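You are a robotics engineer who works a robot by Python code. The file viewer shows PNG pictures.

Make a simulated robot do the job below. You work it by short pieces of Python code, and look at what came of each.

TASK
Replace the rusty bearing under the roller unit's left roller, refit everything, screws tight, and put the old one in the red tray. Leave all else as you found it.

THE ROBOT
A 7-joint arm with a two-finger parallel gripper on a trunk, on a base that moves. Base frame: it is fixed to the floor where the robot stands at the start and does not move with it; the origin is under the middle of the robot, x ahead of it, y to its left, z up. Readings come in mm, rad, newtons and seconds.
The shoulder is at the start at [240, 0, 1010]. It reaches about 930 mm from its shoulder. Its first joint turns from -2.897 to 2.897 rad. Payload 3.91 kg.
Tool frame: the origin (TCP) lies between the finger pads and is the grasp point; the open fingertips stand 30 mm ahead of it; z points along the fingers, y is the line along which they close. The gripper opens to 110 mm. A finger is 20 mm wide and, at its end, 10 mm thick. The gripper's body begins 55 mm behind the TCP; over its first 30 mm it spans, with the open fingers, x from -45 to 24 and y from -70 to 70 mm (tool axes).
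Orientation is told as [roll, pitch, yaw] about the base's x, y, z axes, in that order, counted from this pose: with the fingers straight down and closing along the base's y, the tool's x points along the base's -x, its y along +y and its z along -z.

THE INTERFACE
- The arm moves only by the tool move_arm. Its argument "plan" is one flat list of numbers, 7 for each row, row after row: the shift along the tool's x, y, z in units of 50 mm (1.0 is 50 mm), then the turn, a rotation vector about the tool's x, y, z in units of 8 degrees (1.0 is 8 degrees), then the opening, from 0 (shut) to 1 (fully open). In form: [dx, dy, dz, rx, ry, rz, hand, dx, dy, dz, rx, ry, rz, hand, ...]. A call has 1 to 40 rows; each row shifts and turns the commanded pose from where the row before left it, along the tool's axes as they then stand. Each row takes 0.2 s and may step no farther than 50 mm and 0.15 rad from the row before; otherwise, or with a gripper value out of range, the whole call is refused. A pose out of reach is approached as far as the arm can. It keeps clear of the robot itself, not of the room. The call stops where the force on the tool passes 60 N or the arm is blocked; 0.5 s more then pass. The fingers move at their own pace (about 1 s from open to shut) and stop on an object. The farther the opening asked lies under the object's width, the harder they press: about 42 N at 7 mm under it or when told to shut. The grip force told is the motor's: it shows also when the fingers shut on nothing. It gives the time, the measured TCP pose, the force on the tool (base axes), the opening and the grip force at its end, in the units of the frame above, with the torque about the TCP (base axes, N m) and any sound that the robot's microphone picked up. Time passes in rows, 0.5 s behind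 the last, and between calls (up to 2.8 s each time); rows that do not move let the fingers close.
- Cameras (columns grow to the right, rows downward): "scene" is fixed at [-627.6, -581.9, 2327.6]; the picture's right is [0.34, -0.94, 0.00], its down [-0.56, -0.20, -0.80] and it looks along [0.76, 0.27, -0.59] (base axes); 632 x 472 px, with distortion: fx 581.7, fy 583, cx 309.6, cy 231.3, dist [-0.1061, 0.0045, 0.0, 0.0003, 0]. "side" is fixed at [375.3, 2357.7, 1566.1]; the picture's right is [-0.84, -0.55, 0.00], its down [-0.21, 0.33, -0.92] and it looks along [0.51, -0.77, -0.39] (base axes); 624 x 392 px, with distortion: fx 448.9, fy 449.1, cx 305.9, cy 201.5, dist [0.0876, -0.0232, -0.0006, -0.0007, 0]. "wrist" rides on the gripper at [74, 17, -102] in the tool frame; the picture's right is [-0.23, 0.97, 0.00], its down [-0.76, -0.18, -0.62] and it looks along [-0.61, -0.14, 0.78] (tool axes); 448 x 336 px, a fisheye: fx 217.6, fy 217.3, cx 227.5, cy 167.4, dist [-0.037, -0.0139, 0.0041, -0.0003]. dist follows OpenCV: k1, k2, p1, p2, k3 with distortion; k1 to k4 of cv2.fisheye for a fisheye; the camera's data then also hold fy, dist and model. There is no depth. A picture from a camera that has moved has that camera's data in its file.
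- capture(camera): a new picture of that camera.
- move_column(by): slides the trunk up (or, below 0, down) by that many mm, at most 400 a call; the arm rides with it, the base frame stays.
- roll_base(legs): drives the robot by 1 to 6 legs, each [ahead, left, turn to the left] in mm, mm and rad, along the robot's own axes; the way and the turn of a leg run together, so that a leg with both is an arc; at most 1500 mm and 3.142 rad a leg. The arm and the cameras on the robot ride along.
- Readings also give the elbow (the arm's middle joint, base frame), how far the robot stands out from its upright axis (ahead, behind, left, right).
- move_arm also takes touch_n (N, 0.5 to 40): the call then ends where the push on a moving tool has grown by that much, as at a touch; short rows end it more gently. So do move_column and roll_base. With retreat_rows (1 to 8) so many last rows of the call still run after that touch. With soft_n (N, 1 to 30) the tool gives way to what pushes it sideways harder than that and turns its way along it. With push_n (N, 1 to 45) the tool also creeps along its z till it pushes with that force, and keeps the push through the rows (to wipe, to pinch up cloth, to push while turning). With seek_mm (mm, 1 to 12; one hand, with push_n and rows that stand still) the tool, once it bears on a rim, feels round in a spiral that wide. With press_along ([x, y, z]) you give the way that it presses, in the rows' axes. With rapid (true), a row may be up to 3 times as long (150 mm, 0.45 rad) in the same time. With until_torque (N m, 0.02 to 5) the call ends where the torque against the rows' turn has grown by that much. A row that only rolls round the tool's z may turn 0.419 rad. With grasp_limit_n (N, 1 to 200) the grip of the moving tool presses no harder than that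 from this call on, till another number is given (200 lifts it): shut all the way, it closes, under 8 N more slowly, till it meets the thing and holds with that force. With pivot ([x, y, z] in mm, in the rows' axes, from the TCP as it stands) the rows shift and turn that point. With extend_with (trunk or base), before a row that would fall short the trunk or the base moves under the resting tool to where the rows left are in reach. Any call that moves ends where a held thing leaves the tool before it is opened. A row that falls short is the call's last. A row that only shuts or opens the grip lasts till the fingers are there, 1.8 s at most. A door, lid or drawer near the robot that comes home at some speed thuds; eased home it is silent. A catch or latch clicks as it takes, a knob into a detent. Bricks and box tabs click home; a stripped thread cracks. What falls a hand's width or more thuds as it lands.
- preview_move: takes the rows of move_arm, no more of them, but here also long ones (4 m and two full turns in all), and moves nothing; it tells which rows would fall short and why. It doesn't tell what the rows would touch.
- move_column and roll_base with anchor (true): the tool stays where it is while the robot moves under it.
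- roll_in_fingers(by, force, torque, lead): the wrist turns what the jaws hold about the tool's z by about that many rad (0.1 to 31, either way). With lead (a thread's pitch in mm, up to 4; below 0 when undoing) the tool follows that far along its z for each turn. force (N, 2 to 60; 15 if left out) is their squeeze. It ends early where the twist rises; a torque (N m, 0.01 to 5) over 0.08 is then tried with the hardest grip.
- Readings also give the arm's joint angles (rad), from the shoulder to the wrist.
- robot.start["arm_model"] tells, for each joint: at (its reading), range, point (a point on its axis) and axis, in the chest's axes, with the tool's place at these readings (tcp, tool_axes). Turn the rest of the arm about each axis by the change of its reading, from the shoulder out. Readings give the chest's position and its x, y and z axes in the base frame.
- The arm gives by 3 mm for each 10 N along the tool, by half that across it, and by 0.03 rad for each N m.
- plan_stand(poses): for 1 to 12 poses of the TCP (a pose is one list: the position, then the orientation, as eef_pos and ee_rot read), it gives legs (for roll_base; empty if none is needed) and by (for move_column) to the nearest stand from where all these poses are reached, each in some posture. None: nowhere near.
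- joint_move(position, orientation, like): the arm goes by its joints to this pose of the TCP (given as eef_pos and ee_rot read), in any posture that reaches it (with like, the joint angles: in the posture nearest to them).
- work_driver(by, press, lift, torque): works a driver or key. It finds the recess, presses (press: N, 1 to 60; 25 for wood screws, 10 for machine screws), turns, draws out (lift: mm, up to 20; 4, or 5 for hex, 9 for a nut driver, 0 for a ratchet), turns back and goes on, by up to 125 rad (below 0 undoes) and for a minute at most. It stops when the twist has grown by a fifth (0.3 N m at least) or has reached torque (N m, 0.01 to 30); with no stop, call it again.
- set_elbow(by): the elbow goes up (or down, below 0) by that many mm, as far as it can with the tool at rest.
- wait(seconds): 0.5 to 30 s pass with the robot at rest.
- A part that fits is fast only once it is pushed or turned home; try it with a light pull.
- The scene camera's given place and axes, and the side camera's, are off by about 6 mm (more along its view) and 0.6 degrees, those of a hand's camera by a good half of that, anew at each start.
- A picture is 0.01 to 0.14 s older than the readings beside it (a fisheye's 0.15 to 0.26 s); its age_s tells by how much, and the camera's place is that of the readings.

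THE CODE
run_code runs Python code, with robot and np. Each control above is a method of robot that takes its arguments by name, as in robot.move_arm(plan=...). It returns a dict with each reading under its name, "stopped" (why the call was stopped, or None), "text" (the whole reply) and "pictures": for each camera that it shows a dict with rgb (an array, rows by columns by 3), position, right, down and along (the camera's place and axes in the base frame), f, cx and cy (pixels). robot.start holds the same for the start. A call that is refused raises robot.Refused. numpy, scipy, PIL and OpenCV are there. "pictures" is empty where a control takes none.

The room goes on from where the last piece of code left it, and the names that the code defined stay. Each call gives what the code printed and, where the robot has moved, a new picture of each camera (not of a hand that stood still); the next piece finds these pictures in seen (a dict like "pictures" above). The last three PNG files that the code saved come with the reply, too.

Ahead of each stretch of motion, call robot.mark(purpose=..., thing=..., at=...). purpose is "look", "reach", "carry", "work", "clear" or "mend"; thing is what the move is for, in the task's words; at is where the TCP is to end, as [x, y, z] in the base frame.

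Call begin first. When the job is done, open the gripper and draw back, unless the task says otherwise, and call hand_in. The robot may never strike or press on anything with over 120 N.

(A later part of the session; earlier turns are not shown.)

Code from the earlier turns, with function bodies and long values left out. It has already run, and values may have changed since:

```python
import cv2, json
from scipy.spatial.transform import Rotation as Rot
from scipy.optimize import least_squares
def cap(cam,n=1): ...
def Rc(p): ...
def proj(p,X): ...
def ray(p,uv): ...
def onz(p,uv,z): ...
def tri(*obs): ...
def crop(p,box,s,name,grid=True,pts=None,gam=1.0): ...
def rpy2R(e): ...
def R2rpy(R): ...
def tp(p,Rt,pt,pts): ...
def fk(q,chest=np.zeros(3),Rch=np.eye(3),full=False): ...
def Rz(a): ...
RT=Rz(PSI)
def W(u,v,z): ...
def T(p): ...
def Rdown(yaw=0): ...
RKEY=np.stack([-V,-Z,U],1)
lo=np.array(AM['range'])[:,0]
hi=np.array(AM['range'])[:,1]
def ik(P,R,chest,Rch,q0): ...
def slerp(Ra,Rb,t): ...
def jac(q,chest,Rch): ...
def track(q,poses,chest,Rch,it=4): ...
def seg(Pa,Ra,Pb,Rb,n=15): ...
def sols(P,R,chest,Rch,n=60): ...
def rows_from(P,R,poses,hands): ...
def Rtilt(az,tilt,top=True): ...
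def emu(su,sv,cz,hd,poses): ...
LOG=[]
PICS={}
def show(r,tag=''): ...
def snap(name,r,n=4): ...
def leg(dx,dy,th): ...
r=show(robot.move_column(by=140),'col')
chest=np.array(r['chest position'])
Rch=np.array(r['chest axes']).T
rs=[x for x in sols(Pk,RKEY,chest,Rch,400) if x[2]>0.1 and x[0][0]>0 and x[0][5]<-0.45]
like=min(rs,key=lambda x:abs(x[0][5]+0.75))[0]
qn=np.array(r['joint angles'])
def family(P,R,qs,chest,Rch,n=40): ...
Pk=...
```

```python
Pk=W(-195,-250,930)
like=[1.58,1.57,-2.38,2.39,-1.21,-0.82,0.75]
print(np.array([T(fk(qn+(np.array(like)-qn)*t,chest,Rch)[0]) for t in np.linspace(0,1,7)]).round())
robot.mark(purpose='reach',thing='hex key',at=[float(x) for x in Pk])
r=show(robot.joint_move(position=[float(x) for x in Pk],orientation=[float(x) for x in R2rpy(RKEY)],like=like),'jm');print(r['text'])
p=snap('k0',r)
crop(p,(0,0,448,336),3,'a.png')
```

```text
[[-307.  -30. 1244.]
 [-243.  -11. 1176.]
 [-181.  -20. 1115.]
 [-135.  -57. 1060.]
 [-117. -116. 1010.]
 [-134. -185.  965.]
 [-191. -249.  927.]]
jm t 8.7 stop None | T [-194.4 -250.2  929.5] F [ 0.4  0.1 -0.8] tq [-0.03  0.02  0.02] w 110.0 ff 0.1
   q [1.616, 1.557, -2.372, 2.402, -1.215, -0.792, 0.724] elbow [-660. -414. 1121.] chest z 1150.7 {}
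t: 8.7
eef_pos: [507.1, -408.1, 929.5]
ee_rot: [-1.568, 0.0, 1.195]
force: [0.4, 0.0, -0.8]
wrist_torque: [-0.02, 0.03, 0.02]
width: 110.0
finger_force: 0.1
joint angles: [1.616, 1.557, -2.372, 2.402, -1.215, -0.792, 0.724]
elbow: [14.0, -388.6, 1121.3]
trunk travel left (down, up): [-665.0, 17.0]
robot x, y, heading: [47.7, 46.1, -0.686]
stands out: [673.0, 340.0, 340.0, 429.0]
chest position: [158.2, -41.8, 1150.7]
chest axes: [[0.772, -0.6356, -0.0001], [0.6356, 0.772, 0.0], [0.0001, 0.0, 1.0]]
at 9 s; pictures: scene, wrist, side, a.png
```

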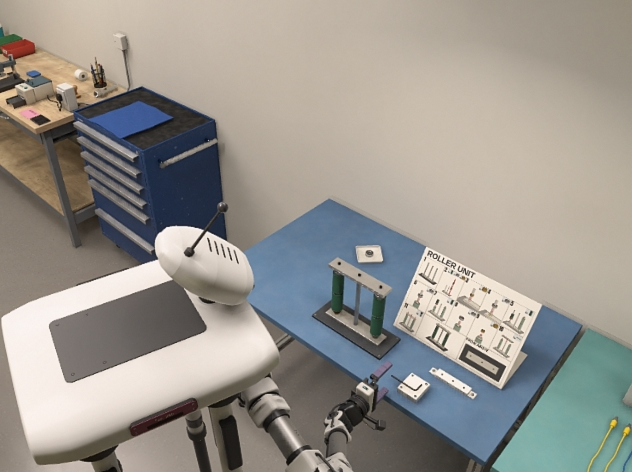

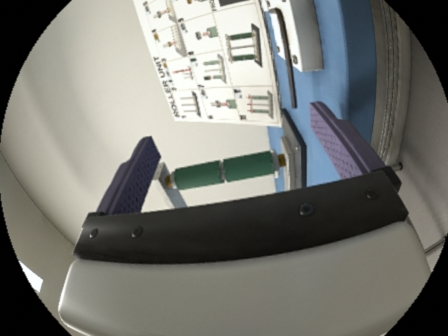

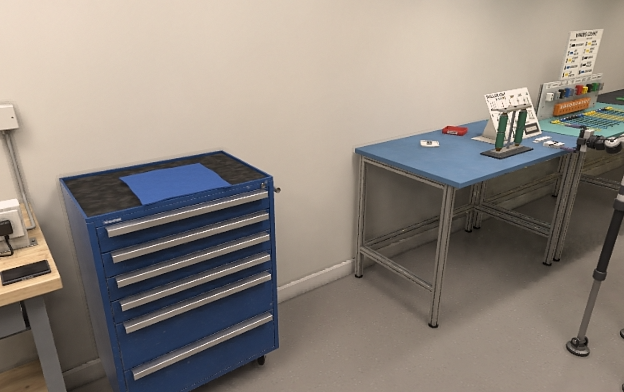

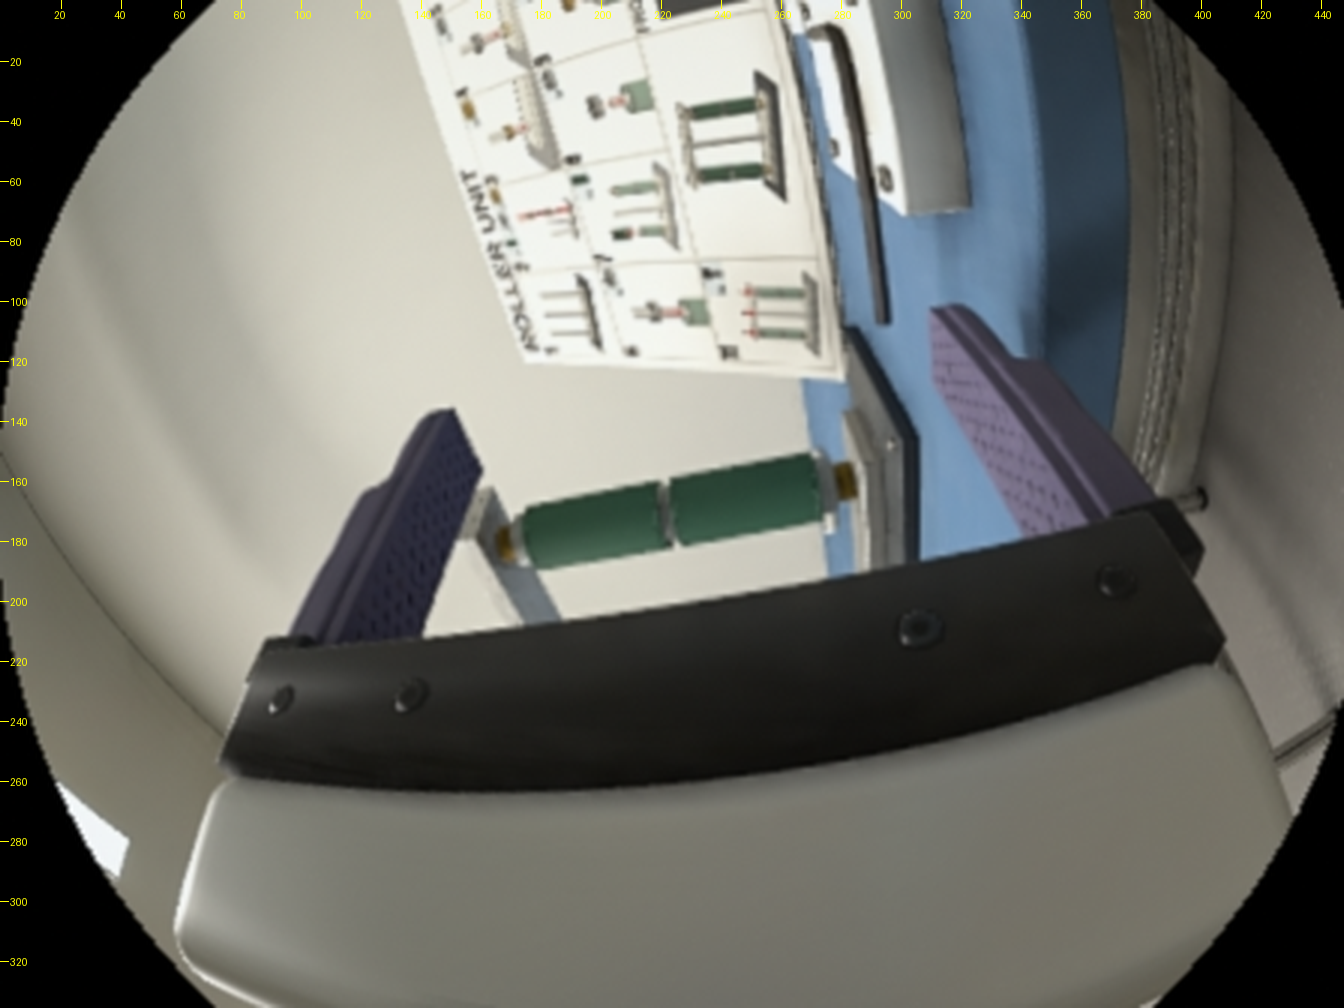

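```python
S1=cap('scene',6);D1=cap('side',6)
crop(PICS['k0'],(250,0,350,125),9,'a.png')
crop(PICS['k0'],(150,105,315,210),8,'b.png',gam=0.8)
crop(PICS['w2'],(155,125,300,215),9,'c.png')
```

```text
at 9 s; pictures: a.png, b.png, c.png
```

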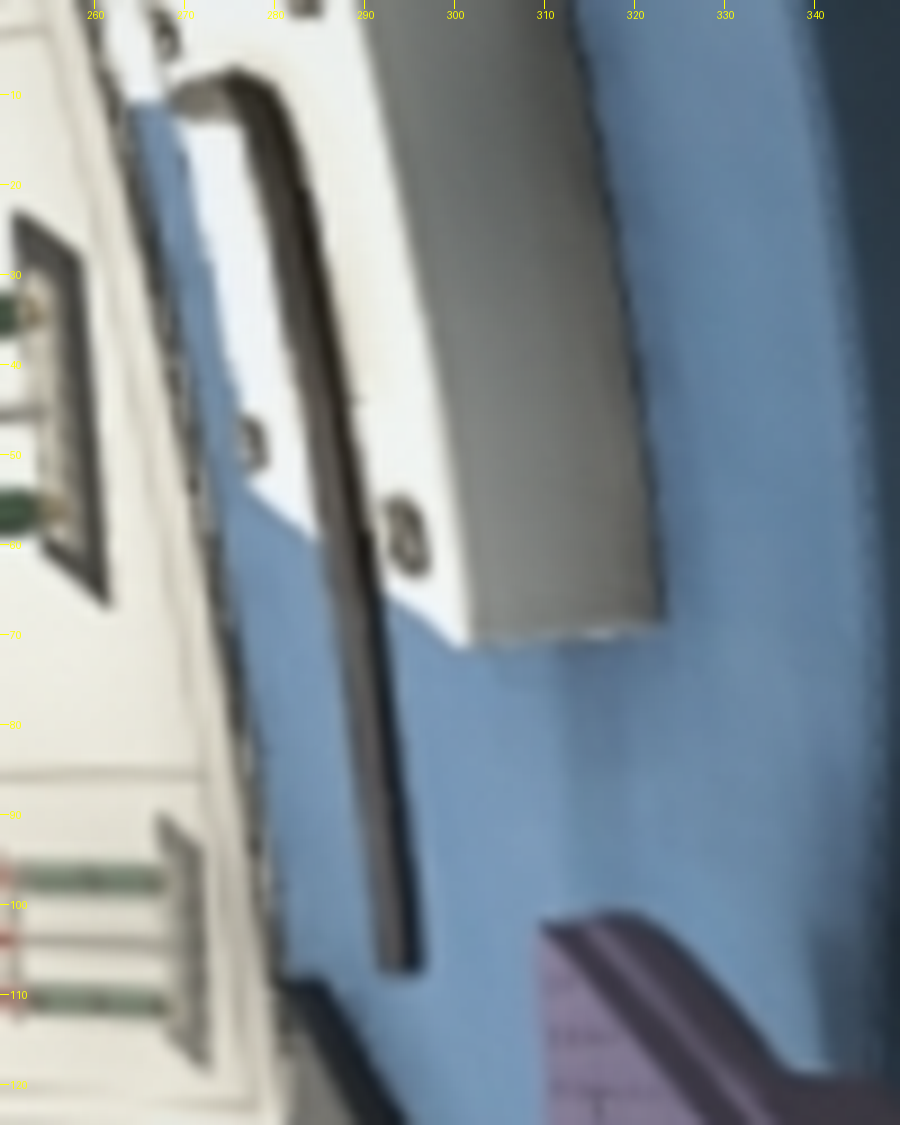

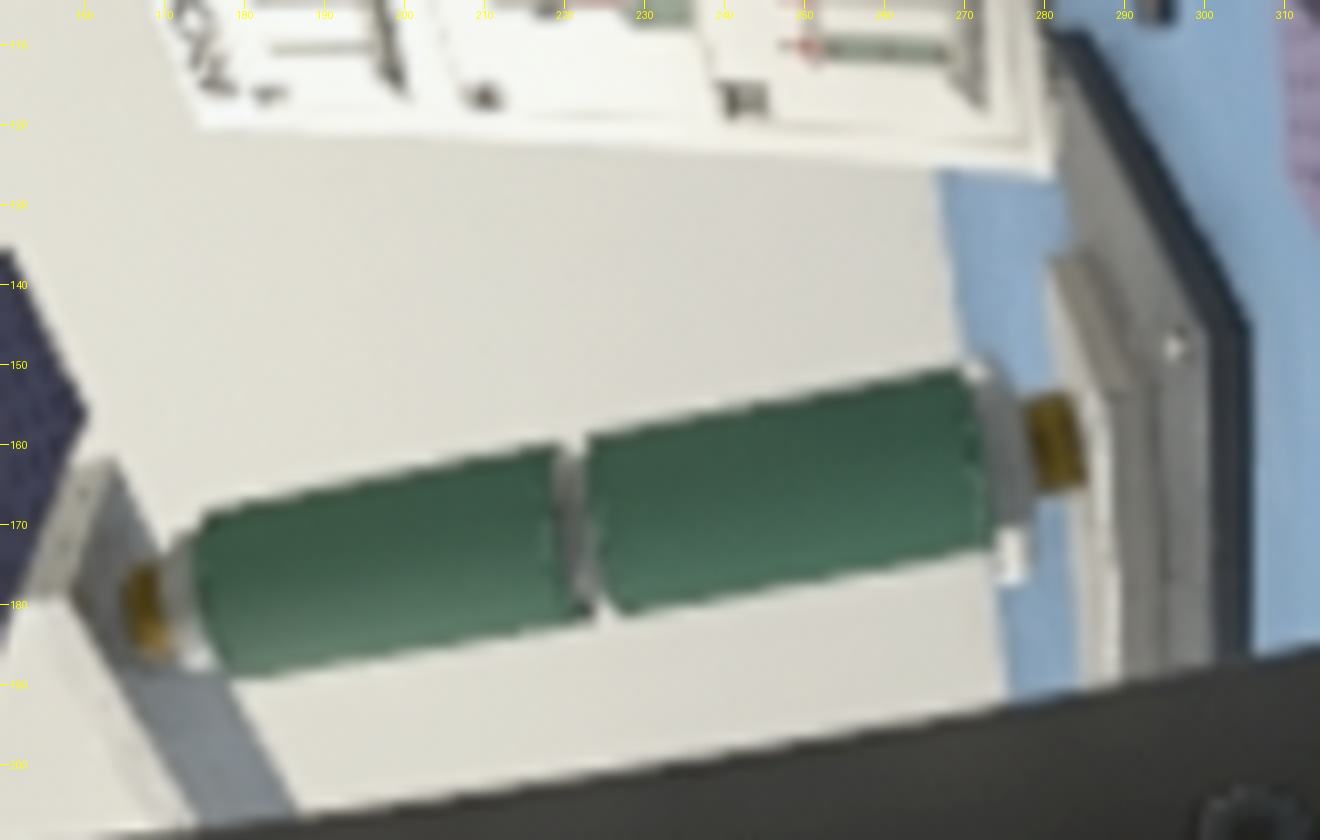

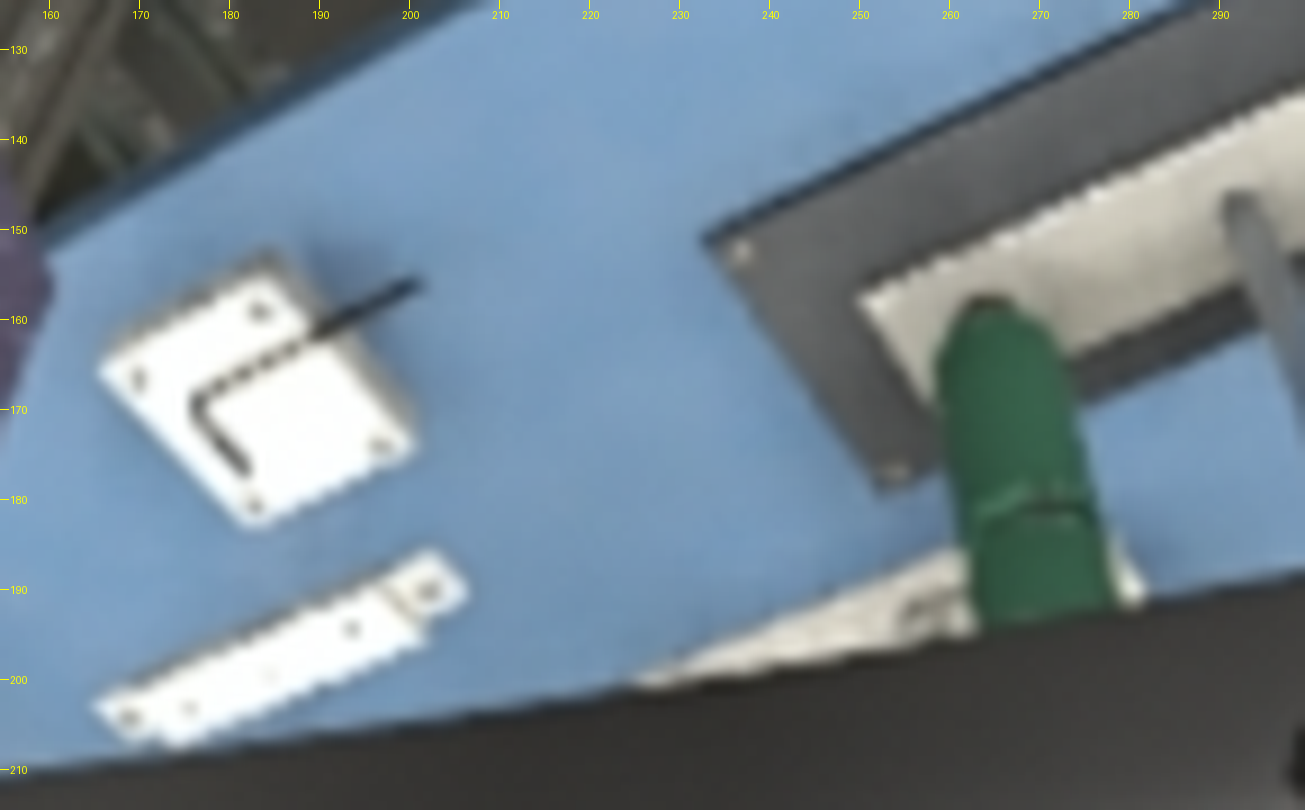

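```python
crop(PICS['w1'],(145,150,320,215),8,'a.png')
crop(S1,(305,250,410,365),10,'b.png')
crop(PICS['w2'],(270,95,350,165),12,'c.png')
```

```text
at 9 s; pictures: a.png, b.png, c.png
```

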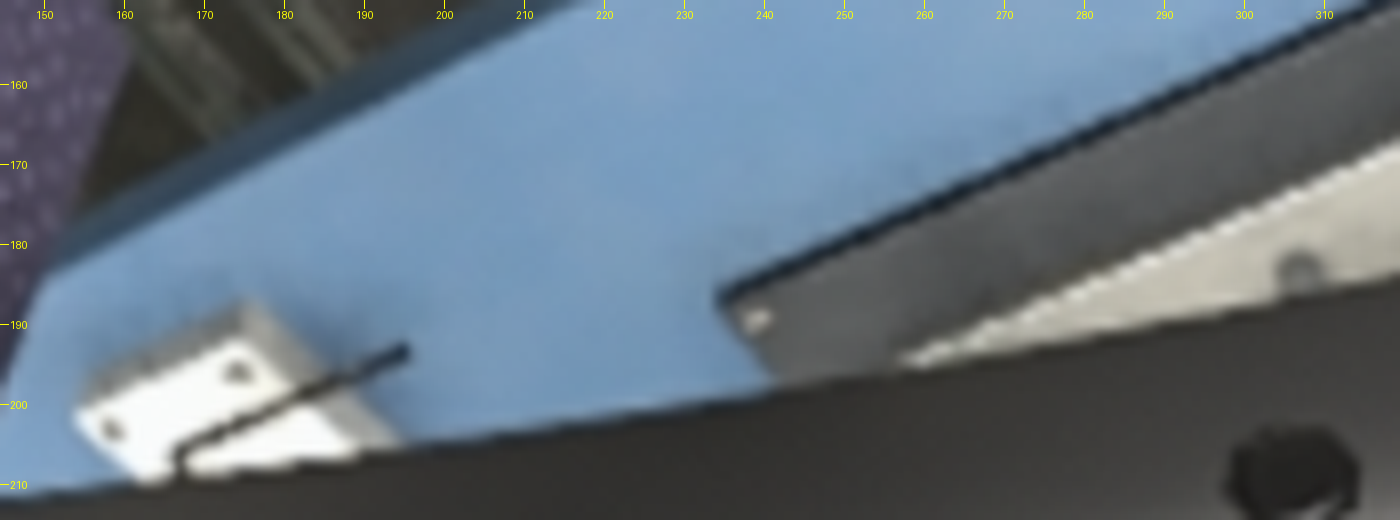

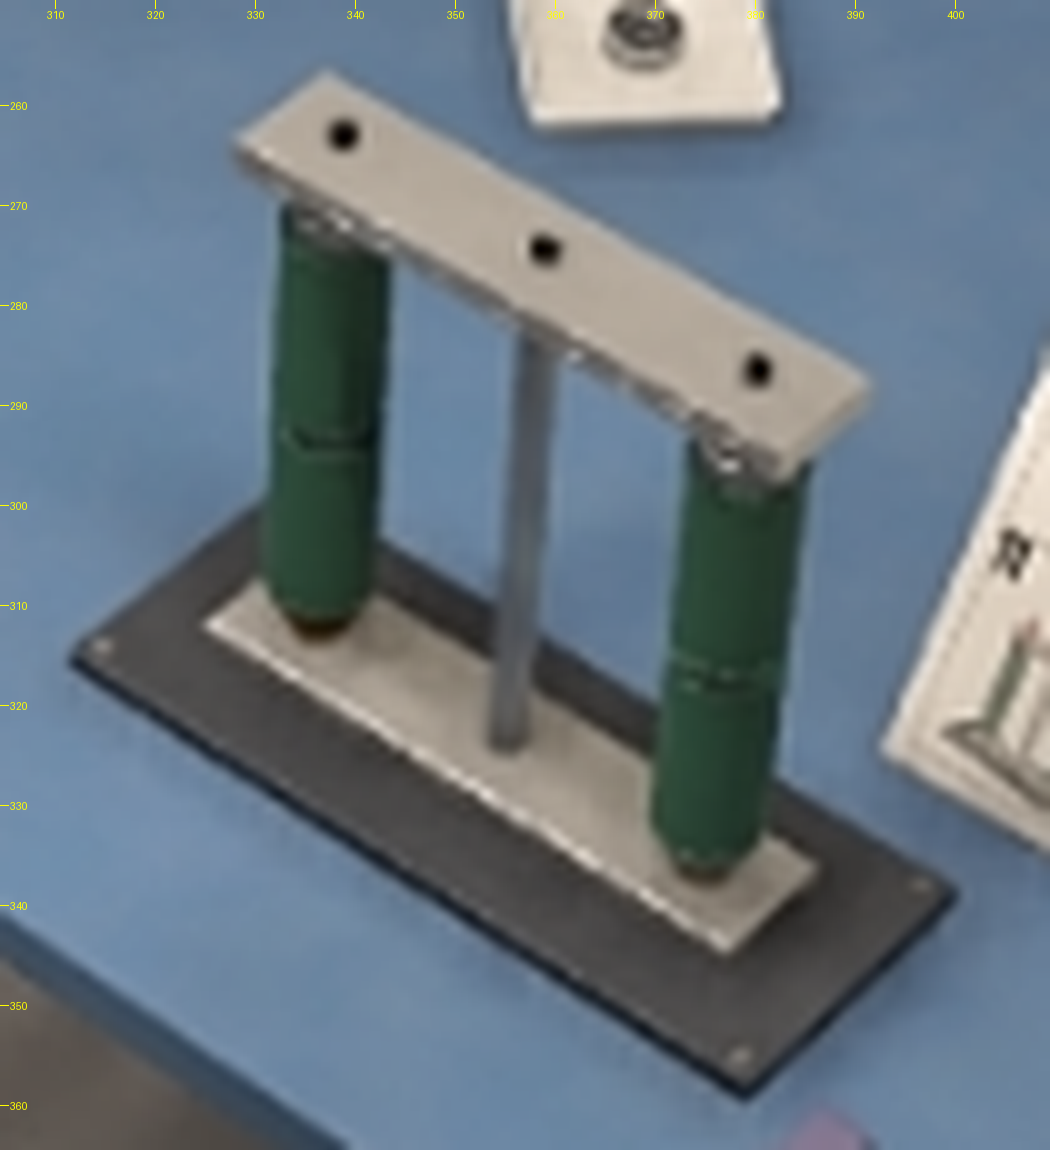

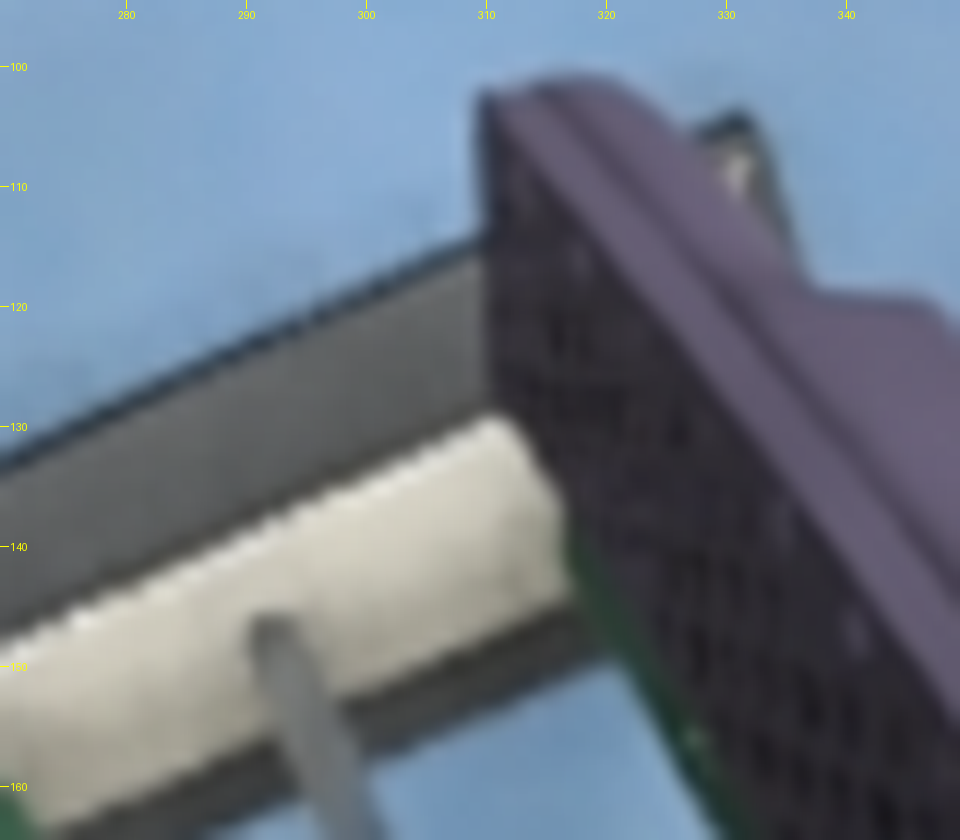

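```python
PICS['S']=S1;PICS['D']=D1
CAM_T0=np.array([74.,17,-102])
CAM_R0=np.mean([Rc(PICS[k])@PICS[k]['Rt'] for k in('w0','w1','w2','k0')],0);u_,s_,v_=np.linalg.svd(CAM_R0);CAM_R0=u_@v_
for k in('w0','w1','w2','k0'):
    p=PICS[k];print(k,p['Rt'].T@(p['position']-p['tcp']),Rot.from_matrix(Rc(p)@p['Rt']@CAM_R0.T).as_rotvec()*1000, fk(p['q'],p['chest'],p['cax'].T)[0]-p['tcp'])
OBS={
'boltFR':{'S':(378.5,355.0),'w0':(80.3,194.0),'w1':(239,189.4),'w2':(236.9,152.4),'k0':(296.3,147.5)},
'boltBR':{'S':(396.5,337.8),'w2':(254,177)},
'boltFL':{'S':(314.8,314.1),'w2':(331,109)},
'keytip':{'S':(390.7,375),'w0':(54,179),'w1':(195.6,193.2),'w2':(201.2,155.9),'k0':(294,107.6),'D':(548.6,144.8)},
'bFL':{'S':(400.7,386.5),'w0':(42.2,172.6),'w1':(174.1,196),'w2':(183.3,159.1),'k0':(294.6,59.2)},
'bFR':{'S':(414.7,395.5),'w0':(32.8,170.4),'w1':(158.6,203.2),'w2':(169.8,166.7)},
'bBL':{'S':(412,375),'w0':(48.9,187.7),'w2':(196.7,174),'k0':(277.3,49)},
'bBR':{'S':(425.7,383.5),'w2':(182.8,180.6),'k0':(267.8,3.5)},
'blkT':{'k0':(301.3,71.5),'w2':(184.2,154.3),'w1':(174.6,191),'S':(397,387.2)},
'blkB':{'k0':(323.3,69.2),'w1':(175.5,186.3),'w2':(184.7,152)},
'keyend':{'S':(421.3,383.6),'w2':(182.2,177.6),'k0':(269.5,11),'w0':(39.3,183.2)},
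'bpFR':{'S':(377.2,344.7),'w2':(249.5,157.8),'k0':(288.3,154),'w0':(89,204)},
'h1':{'S':(441.6,373.8),'w2':(193.5,194.4),'w0':(46,198.1)},'h2':{'S':(452.4,380.4),'w2':(184.5,199.3)},'h3':{'S':(463.3,387.2),'w2':(175.7,203.2)},
'hb1':{'S':(433.2,370),'w2':(202.2,190.2),'w0':(52.2,199)},'hb2':{'S':(472,394),'w2':(169,204.3)},
'shTL':{'k0':(174.3,120.5),'S':(426.2,246.6),'D':(484,94.5)},
'shBL':{'k0':(281.2,126.8),'S':(392.5,324.2),'w2':(281.5,191.5)},
'tpBR':{'S':(391.8,288),'k0':(159.5,162.3)},
'sL':{'S':(338.8,263),'D':(505,108)},'sM':{'S':(359,274.4),'D':(514.7,106)},'sR':{'S':(380.3,286.5),'D':(524.2,104)},
'newb':{'S':(368.9,252.3),'D':(429.3,142)},
}
# finger pad tip corners in the wrist picture: (x sign,y sign,opening,uv)
FING=[(1,-1,110,(150.3,135.3)),(-1,-1,110,(160.7,156.3)),(1,1,110,(309.5,102.0)),(-1,1,110,(310.3,126.8))]
HE=np.zeros(6);FIX={'S':np.zeros(6),'D':np.zeros(6)};DV={}
def mkcam(p,pos,R):
    q=dict(p);q['position']=pos;q['right'],q['down'],q['along']=R;return q
def tcp_est(p):
    return (p['tcp']+(p['position']-p['Rt']@CAM_T0))/2
def wcam(P,R,he=None,base=None):
    he=HE if he is None else he
    return mkcam(base or PICS['w0'],P+R@(CAM_T0+he[:3]),cv2.Rodrigues(he[3:])[0]@CAM_R0@R.T)
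def cam(k,he=None,fix=None,dv=None):
    p=PICS[k]
    if 'tcp' in p:
        d=(DV if dv is None else dv).get(k,np.zeros(6))
        return wcam(tcp_est(p)+d[:3],cv2.Rodrigues(d[3:])[0]@p['Rt'],he,p)
    d=(fix or FIX)[k[0]]
    return mkcam(p,p['position']+d[:3],cv2.Rodrigues(d[3:])[0]@Rc(p))
PT={}
def bundle(verbose=True,fw=1.0,extra=None):
    global HE,FIX,DV,PT,FG
    views=sorted({v for o in OBS.values() for v in o if 'tcp' in PICS[v]});names=list(OBS)
    X0=[PT[n] if n in PT else tri(*[(cam(v),np.array(uv)) for v,uv in OBS[n].items()])[0] for n in names]
    x0=np.r_[HE,FIX['S'],FIX['D'],np.zeros(3),np.concatenate([DV.get(v,np.zeros(6)) for v in views]),np.ravel(X0)]
    byv={}
    for i,n in enumerate(names):
        for v,uv in OBS[n].items(): byv.setdefault(v,[]).append((i,uv))
    def un(x): return x[:6],{'S':x[6:12],'D':x[12:18]},x[18:21],{v:x[21+6*i:27+6*i] for i,v in enumerate(views)},x[21+6*len(views):].reshape(-1,3)
    def f(x):
        he,fix,fg,dv,X=un(x);res=[]
        for v,l in byv.items():
            res.append((proj(cam(v,he,fix,dv),X[[i for i,_ in l]])-np.array([uv for _,uv in l])).ravel()/0.4)
        c=wcam(np.zeros(3),np.eye(3),he)
        res.append(fw*(proj(c,[[sx*(10+fg[0]),sy*(w/2+fg[1]),30+fg[2]] for sx,sy,w,_ in FING])-np.array([a[3] for a in FING])).ravel()/0.4)
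        res+= [he[:3]/4,he[3:]/0.006,fg/np.array([0.7,0.7,1.])]+[np.r_[d[:3]/8,d[3:]/0.01] for d in fix.values()]+[np.r_[d[:3]/0.5,d[3:]/0.0012] for d in dv.values()]
        if extra: res.append(extra(dict(zip(names,X))))
        return np.concatenate(res)
    s=least_squares(f,x0,loss='soft_l1',f_scale=2,x_scale='jac')
    HE,FIX,FG,DV,X=un(s.x);PT=dict(zip(names,X))
    sd=np.sqrt(np.diag(np.linalg.inv(s.jac.T@s.jac)))
    print('HE',HE[:3],HE[3:]*1000,'sd',sd[:3],sd[3:6]*1000,'FG',FG,'cost',round(s.cost,1),len(s.fun)-len(x0))
    if verbose:
        SD=sd[21+6*len(views):].reshape(-1,3)
        for i,n in enumerate(names): print(n,T(PT[n]).round(1),SD[i].round(1),{v:np.abs(proj(cam(v),PT[n])[0]-uv).max().round(1).item() for v,uv in OBS[n].items()})
bundle(fw=0.001);bundle()
```

```text
w0 [  75.87   17.25 -100.94] [-0.16  0.37 -2.77] [-0.85  1.3  -1.21]
w1 [  75.5    18.39 -102.26] [ 1.2  -1.45 -1.15] [ 0.64 -0.28  0.17]
w2 [  74.52   15.99 -103.46] [-1.27  0.73  2.73] [-0.8   0.39  0.96]
k0 [  73.64   16.99 -103.77] [0.23 0.34 1.19] [-0.78  0.78  0.67]
HE [-7.13 -1.84  0.17] [-2.92  2.27 -1.23] sd [1.89 2.53 2.33] [3.55 2.07 2.68] FG [-0.  0. -0.] cost 81.8 84
boltFR [ -65.3 -148.8  860.4] [3.2 1.1 2.8] {'S': 0.3, 'w0': 0.2, 'w1': 0.4, 'w2': 0.8, 'k0': 0.5}
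boltBR [  36.9 -147.8  859.8] [4.1 1.6 3.9] {'S': 0.2, 'w2': 0.2}
boltFL [-64.3 133.3 863.1] [6.1 1.8 7.7] {'S': 0.0, 'w2': 0.0}
keytip [-114.7 -230.9  871.3] [3.1 1.1 2.7] {'S': 0.2, 'w0': 0.4, 'w1': 0.1, 'w2': 0.2, 'k0': 0.0, 'D': 0.1}
bFL [-130.7 -280.7  869.6] [3.1 1.2 2.6] {'S': 0.0, 'w0': 0.2, 'w1': 0.2, 'w2': 0.1, 'k0': 0.1}
bFR [-130.2 -332.7  869.3] [3.2 1.6 2.8] {'S': 0.1, 'w0': 0.1, 'w1': 0.1, 'w2': 0.1}
bBL [ -68.7 -281.   869.7] [3.3 1.2 2.6] {'S': 0.2, 'w0': 0.2, 'w2': 0.2, 'k0': 0.1}
bBR [ -68.7 -333.2  869.2] [3.4 1.4 2.6] {'S': 0.1, 'w2': 0.1, 'k0': 0.1}
blkT [-139.9 -272.1  867.8] [3.1 1.2 2.7] {'k0': 0.2, 'w2': 0.8, 'w1': 0.5, 'S': 0.3}
blkB [-140.2 -272.5  849.6] [3.2 1.2 2.8] {'k0': 0.2, 'w1': 0.3, 'w2': 0.7}
keyend [ -80.9 -324.1  871.9] [3.3 1.3 2.5] {'S': 0.2, 'w2': 0.2, 'k0': 0.0, 'w0': 0.1}
bpFR [ -39.2 -122.2  868.2] [3.4 1.1 2.8] {'S': 0.5, 'w2': 0.7, 'k0': 0.4, 'w0': 0.4}
h1 [   3.8 -347.6  859.8] [3.7 1.7 3. ] {'S': 0.3, 'w2': 0.4, 'w0': 0.1}
h2 [   5.3 -387.8  859.8] [3.9 1.8 3.3] {'S': 0.0, 'w2': 0.0}
h3 [   5.5 -427.9  859. ] [3.9 1.9 3.3] {'S': 0.1, 'w2': 0.1}
hb1 [   5.6 -316.1  854. ] [3.7 1.7 3.1] {'S': 0.1, 'w2': 0.2, 'w0': 0.2}
hb2 [   4.9 -460.5  851.8] [3.9 1.9 3.4] {'S': 0.1, 'w2': 0.1}
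shTL [ 235.3 -101.7 1115.6] [4.  1.7 2.4] {'k0': 0.1, 'S': 0.1, 'D': 0.0}
shBL [107.3 -85.9 851. ] [4.3 1.2 2.9] {'k0': 0.0, 'S': 4.0, 'w2': 9.5}
tpBR [  11.4 -120.  1089.6] [3.5 1.4 2.4] {'S': 0.1, 'k0': 0.1}
sL [ -12.7   76.8 1097.5] [3.5 2.2 2.9] {'S': 0.0, 'D': 0.0}
sM [ -13.    -7.7 1097. ] [3.6 2.  2.9] {'S': 0.0, 'D': 0.0}
sR [ -13.5  -93.  1096.5] [3.7 1.9 2.9] {'S': 0.0, 'D': 0.0}
newb [341.2 199.3 866. ] [4.2 2.8 3.5] {'S': 0.1, 'D': 0.2}
HE [-5.3  -2.15  1.31] [ 1.75  2.55 -0.62] sd [0.76 0.39 1.14] [2.47 1.99 1.68] FG [-0.35  1.05 -1.42] cost 85.7 84
boltFR [ -65.3 -149.7  860.9] [1.2 0.8 0.9] {'S': 0.4, 'w0': 0.2, 'w1': 0.5, 'w2': 0.9, 'k0': 0.5}
boltBR [  36.7 -148.7  860.8] [2.5 1.4 2.9] {'S': 0.2, 'w2': 0.2}
boltFL [-65.1 132.1 863.7] [5.4 1.4 7.1] {'S': 0.0, 'w2': 0.0}
keytip [-114.6 -232.   871.8] [1.2 0.7 0.8] {'S': 0.1, 'w0': 0.4, 'w1': 0.1, 'w2': 0.1, 'k0': 0.1, 'D': 0.1}
bFL [-130.6 -281.9  870.2] [1.3 0.8 0.8] {'S': 0.1, 'w0': 0.1, 'w1': 0.1, 'w2': 0.1, 'k0': 0.0}
bFR [-130.1 -333.7  869.9] [1.4 1.4 1.4] {'S': 0.1, 'w0': 0.0, 'w1': 0.1, 'w2': 0.1}
bBL [ -68.6 -281.9  870.4] [1.5 0.9 0.8] {'S': 0.2, 'w0': 0.2, 'w2': 0.2, 'k0': 0.1}
bBR [ -68.5 -333.9  869.9] [1.6 1.1 0.9] {'S': 0.0, 'w2': 0.0, 'k0': 0.0}
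blkT [-139.7 -273.3  868.4] [1.3 0.8 0.8] {'k0': 0.3, 'w2': 0.9, 'w1': 0.6, 'S': 0.2}
blkB [-140.  -273.8  850.3] [1.3 0.8 0.9] {'k0': 0.2, 'w1': 0.2, 'w2': 0.6}
keyend [ -80.7 -324.9  872.6] [1.5 1.  0.8] {'S': 0.2, 'w2': 0.2, 'k0': 0.1, 'w0': 0.1}
bpFR [ -39.3 -123.   868.9] [1.4 0.8 1. ] {'S': 0.4, 'w2': 0.7, 'k0': 0.4, 'w0': 0.5}
h1 [   3.8 -348.5  861. ] [1.9 1.6 1.9] {'S': 0.3, 'w2': 0.4, 'w0': 0.1}
h2 [   5.3 -388.6  861.2] [2.1 1.6 2.2] {'S': 0.0, 'w2': 0.1}
h3 [   5.5 -428.8  860.5] [2.1 1.7 2.3] {'S': 0.1, 'w2': 0.2}
hb1 [   5.6 -316.9  855.2] [1.8 1.5 1.8] {'S': 0.1, 'w2': 0.1, 'w0': 0.2}
hb2 [   5.  -461.4  853.4] [2.2 1.7 2.3] {'S': 0.1, 'w2': 0.1}
shTL [ 234.6 -101.5 1116.4] [2.4 1.4 1.4] {'k0': 0.2, 'S': 0.2, 'D': 0.0}
shBL [106.5 -86.5 852. ] [2.6 1.  1.5] {'k0': 0.0, 'S': 4.0, 'w2': 9.8}
tpBR [  11.1 -120.5 1090.1] [1.9 1.  1.2] {'S': 0.1, 'k0': 0.1}
sL [ -13.3   76.4 1097.7] [2.4 1.9 2.1] {'S': 0.0, 'D': 0.0}
sM [ -13.4   -8.1 1097.3] [2.4 1.7 2.1] {'S': 0.0, 'D': 0.0}
sR [ -13.9  -93.5 1096.9] [2.4 1.6 2. ] {'S': 0.0, 'D': 0.0}
newb [340.6 199.1 866.5] [3.1 2.5 2.9] {'S': 0.1, 'D': 0.2}
at 9 s; pictures: none, as the robot has not moved
```

```python
del OBS['shBL']
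c0=wcam(np.zeros(3),np.eye(3))
def onplane(p,uv,n,d):
    v=ray(p,uv);n=np.array(n,float);return p['position']+v*(d-n@p['position'])/(n@v)
for uv in[(309.5,102),(315,101.5),(320,100.8),(324,103),(336.5,118),(346.5,119.3),(361,136.5),(370,145),(385.5,165),(363,174),(368.5,171)]:
    print(uv,onplane(c0,uv,[1,0,0],9.65))
for uv in[(150.3,135.3),(143,137),(139,141),(129.3,158.5),(121.3,161.5),(111,183),(96,212)]:
    print(uv,onplane(c0,uv,[1,0,0],9.65))
k=cam('k0')
for uv in[(347,70),(339,5),(346,110)]: print('edge',T(onz(k,uv,850.3)))
for uv in[(294,107.6),(289,65),(283.5,30),(280,14),(269.5,11)]: print('key',T(onz(k,uv,871.6)))
for v,uvs in(('w2',[(201.2,155.9),(189,162),(177.5,168.3),(177,171),(182.2,177.6)]),('S',[(390.7,375),(402,381.7),(413.5,389.3),(416.5,389),(421.3,383.6)])):
    for uv in uvs: print(v,T(onz(cam(v),uv,871.6)))
crop(PICS['k0'],(295,90,410,200),10,'a.png',gam=0.7)
```

```text
(309.5, 102) [ 9.65 56.22 28.44]
(315, 101.5) [ 9.65 60.09 28.02]
(320, 100.8) [ 9.65 63.83 28.07]
(324, 103) [ 9.65 65.07 23.8 ]
(336.5, 118) [ 9.65 64.13  1.87]
(346.5, 119.3) [ 9.65 69.39 -1.18]
(361, 136.5) [  9.65  68.85 -19.75]
(370, 145) [  9.65  69.86 -27.69]
(385.5, 165) [  9.65  69.77 -42.98]
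(363, 174) [  9.65  56.18 -44.92]
(368.5, 171) [  9.65  59.52 -44.01]
(150.3, 135.3) [  9.65 -56.15  28.46]
(143, 137) [  9.65 -62.71  29.07]
(139, 141) [  9.65 -64.41  24.28]
(129.3, 158.5) [  9.65 -63.86   2.97]
(121.3, 161.5) [  9.65 -70.13   1.78]
(111, 183) [  9.65 -68.46 -19.29]
(96, 212) [  9.65 -68.92 -41.57]
edge [-179.83 -283.64  850.3 ]
edge [-179.52 -324.86  850.3 ]
edge [-177.99 -255.45  850.3 ]
key [-113.27 -231.44  871.6 ]
key [-114.5 -273.6  871.6]
key [-116.79 -305.72  871.6 ]
key [-116.52 -320.21  871.6 ]
key [ -76.04 -324.96  871.6 ]
w2 [-114.2  -232.34  871.6 ]
w2 [-115.13 -273.49  871.6 ]
w2 [-114.69 -316.06  871.6 ]
w2 [-107.67 -323.8   871.6 ]
w2 [ -79.83 -326.56  871.6 ]
S [-115.07 -232.04  871.6 ]
S [-113.33 -274.37  871.6 ]
S [-114.15 -318.31  871.6 ]
S [-106.99 -324.7   871.6 ]
S [ -79.32 -324.3   871.6 ]
at 9 s; pictures: a.png
```

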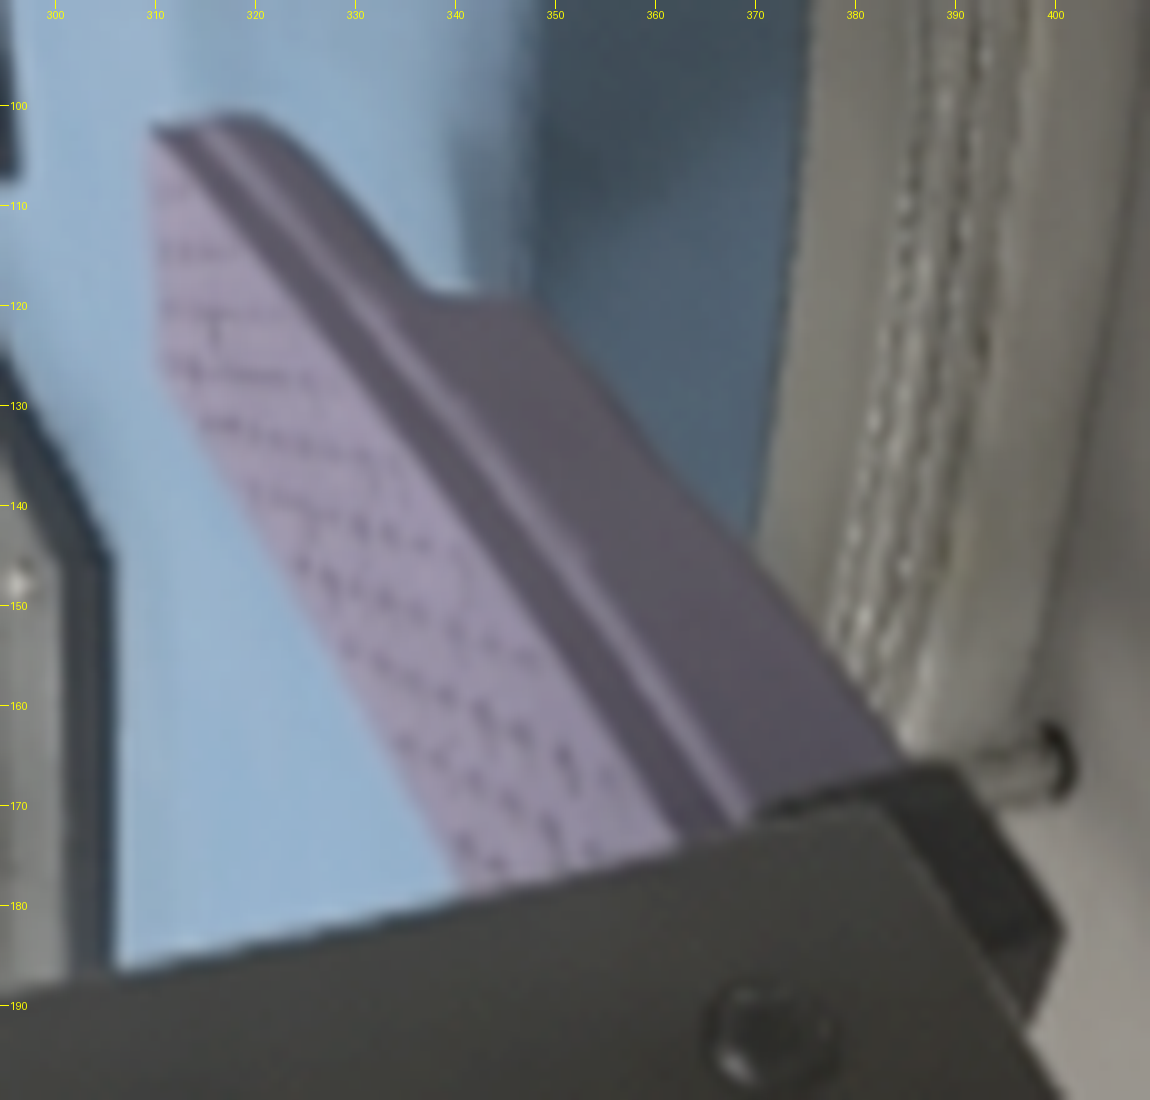

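```python
CP=W(-195,-250,930);CR=RKEY.copy();CH=110.   # commanded pose and opening
def path(wps,v=40.,w=0.13,blend=25.,hand=None,hspan=(0,1),acc=2.0,start=None):
    P0,R0_,H0=start or (CP,CR,CH)
    pts=[(np.array(P0,float),R0_)]+[(np.array(p,float),r if r is not None else None) for p,r in wps]
    # fill missing orientations by distance
    L=np.r_[0,np.cumsum([np.linalg.norm(b[0]-a[0])+1e-6 for a,b in zip(pts[:-1],pts[1:])])]
    for i in range(len(pts)):
        if pts[i][1] is None:
            js=[j for j in range(i+1,len(pts)) if pts[j][1] is not None]
            pts[i]=(pts[i][0],slerp(pts[i-1][1],pts[js[0]][1],(L[i]-L[i-1])/(L[js[0]]-L[i-1])) if js else pts[i-1][1])
    def lerp(a,b,t): return (a[0]+(b[0]-a[0])*t,slerp(a[1],b[1],t))
    fr=[]
    for i in range(len(pts)-1):
        l=L[i+1]-L[i];fr.append((0 if i==0 else min(.45,blend/l),0 if i==len(pts)-2 else min(.45,blend/l)))
    dense=[pts[0]]
    for i in range(len(pts)-1):
        for t in np.linspace(fr[i][0],1-fr[i][1],30)[1:]: dense.append(lerp(pts[i],pts[i+1],t))
        if i<len(pts)-2:
            a=dense[-1];b=lerp(pts[i+1],pts[i+2],fr[i+1][0])
            for t in np.linspace(0,1,12)[1:]: dense.append(lerp(lerp(a,pts[i+1],t),lerp(pts[i+1],b,t),t))
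    c=np.r_[0,np.cumsum([max(np.linalg.norm(b[0]-a[0])/v,Rot.from_matrix(a[1].T@b[1]).magnitude()/w)+1e-9 for a,b in zip(dense[:-1],dense[1:])])]
    n=max(2,int(np.ceil(c[-1]+acc)));k=np.arange(n)+.5
    sp=np.minimum(1,np.minimum(k,n-k)/acc);s=np.cumsum(sp)/sp.sum()
    poses=[];hands=[]
    for si in s:
        x=si*c[-1];j=min(np.searchsorted(c,x),len(c)-1);j=max(j,1)
        poses.append(lerp(dense[j-1],dense[j],np.clip((x-c[j-1])/(c[j]-c[j-1]),0,1)))
        hands.append(H0 if hand is None else H0+(hand-H0)*np.clip((si-hspan[0])/max(1e-6,hspan[1]-hspan[0]),0,1))
    return poses,hands
def meas(r):
    P=np.array(r['eef_pos']);R=rpy2R(r['ee_rot'])
    P2=fk(np.array(r['joint angles']),np.array(r['chest position']),np.array(r['chest axes']).T)[0]
    return P,R,P2
def run(poses,hands,tag='',prev=True,**kw):
    global CP,CR,CH,r
    plan=rows_from(CP,CR,poses,[min(1,max(0,h/110)) for h in hands])
    assert len(poses)<=40,len(poses)
    if prev:
        t=robot.preview_move(plan=plan)['text']
        if 'fall short' in t and not t.lower().startswith('no'): raise RuntimeError(t)
    r=robot.move_arm(plan=plan,**kw);show(r,tag)
    P,R,P2=meas(r);CH=hands[-1]
    if r['stopped'] is None and not({'push_n','soft_n','seek_mm'}&set(kw)): CP,CR=poses[-1]
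    else:
        print(r['text'].split('\nt:')[0][:300] if not r['text'].startswith('t:') else '');CP=P;CR=R if 'soft_n' in kw or 'until_torque' in kw else min([x[1] for x in poses]+[CR],key=lambda x:np.linalg.norm(x-R))
    print('   meas-cmd',((P-CP)@RT).round(1),((P2-CP)@RT).round(1),(Rot.from_matrix(R@CR.T).as_rotvec()@RT*1000).round(1))
    return r
def go(wps,tag='',v=40.,w=0.13,blend=25.,hand=None,hspan=(0,1),acc=2.0,**kw):
    poses,hands=path(wps,v,w,blend,hand,hspan,acc);return run(poses,hands,tag,**kw)
def mark(pu,th,at): robot.mark(purpose=pu,thing=th,at=[float(x) for x in at])
ps,hs=path([(W(-185,-255,885),RKEY),(W(-158,-258,874),RKEY)],v=20,hand=14,hspan=(0,0.35))
print(np.array([np.r_[T(p),h] for (p,_),h in zip(ps,hs)]))
print(robot.preview_move(plan=rows_from(CP,CR,ps,[h/110 for h in hs]))['text'])
```

```text
[[-194.01 -250.49  925.56   92.86]
 [-191.05 -251.97  912.23   41.43]
 [-186.2  -253.99  894.72   14.  ]
 [-174.81 -256.12  880.99   14.  ]
 [-162.22 -257.53  875.72   14.  ]
 [-158.   -258.    874.     14.  ]]
every row is in reach
at 9 s; pictures: scene, wrist, side
```

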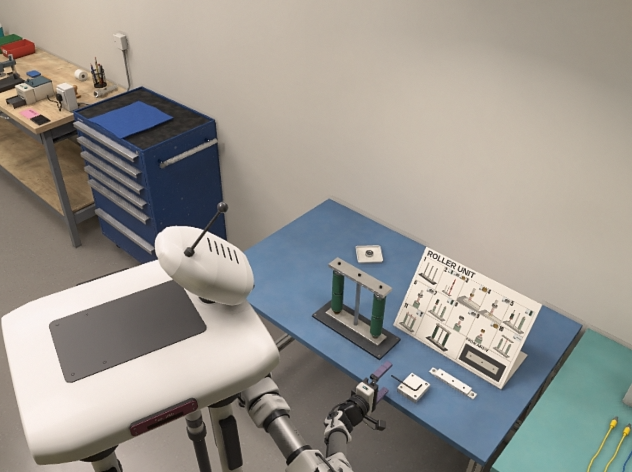

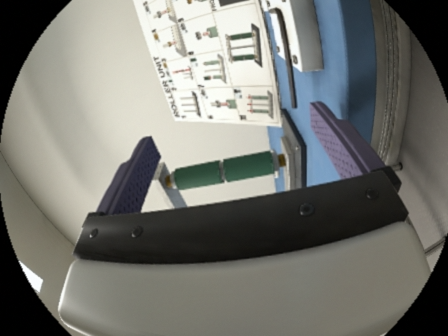

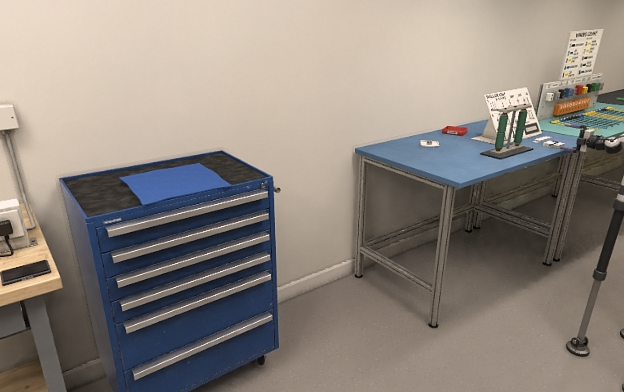

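```python
mark('reach','hex key',W(-158,-258,875))
ps,hs=path([(W(-185,-255,888),RKEY),(W(-158,-258,875),RKEY)],v=9,acc=4.5,hand=14,hspan=(0,0.001))
run(ps,hs,'pre')
p=snap('k1',r)
crop(p,(170,0,330,190),7,'a.png',gam=0.8)
```

```text
pre t 12.6 stop None | T [-156.8 -257.2  873.8] F [0.2 0.6 0.2] tq [ 0.    0.   -0.05] w 13.8 ff 0.1
   q [1.517, 1.412, -2.382, 2.206, -1.269, -0.78, 0.752] elbow [-627. -417. 1069.] chest z 1150.7 {}
   meas-cmd [ 1.2  0.8 -1.2] [ 1.   0.3 -0.1] [-0.   2.8  1.2]
at 13 s; pictures: scene, wrist, side, a.png
```

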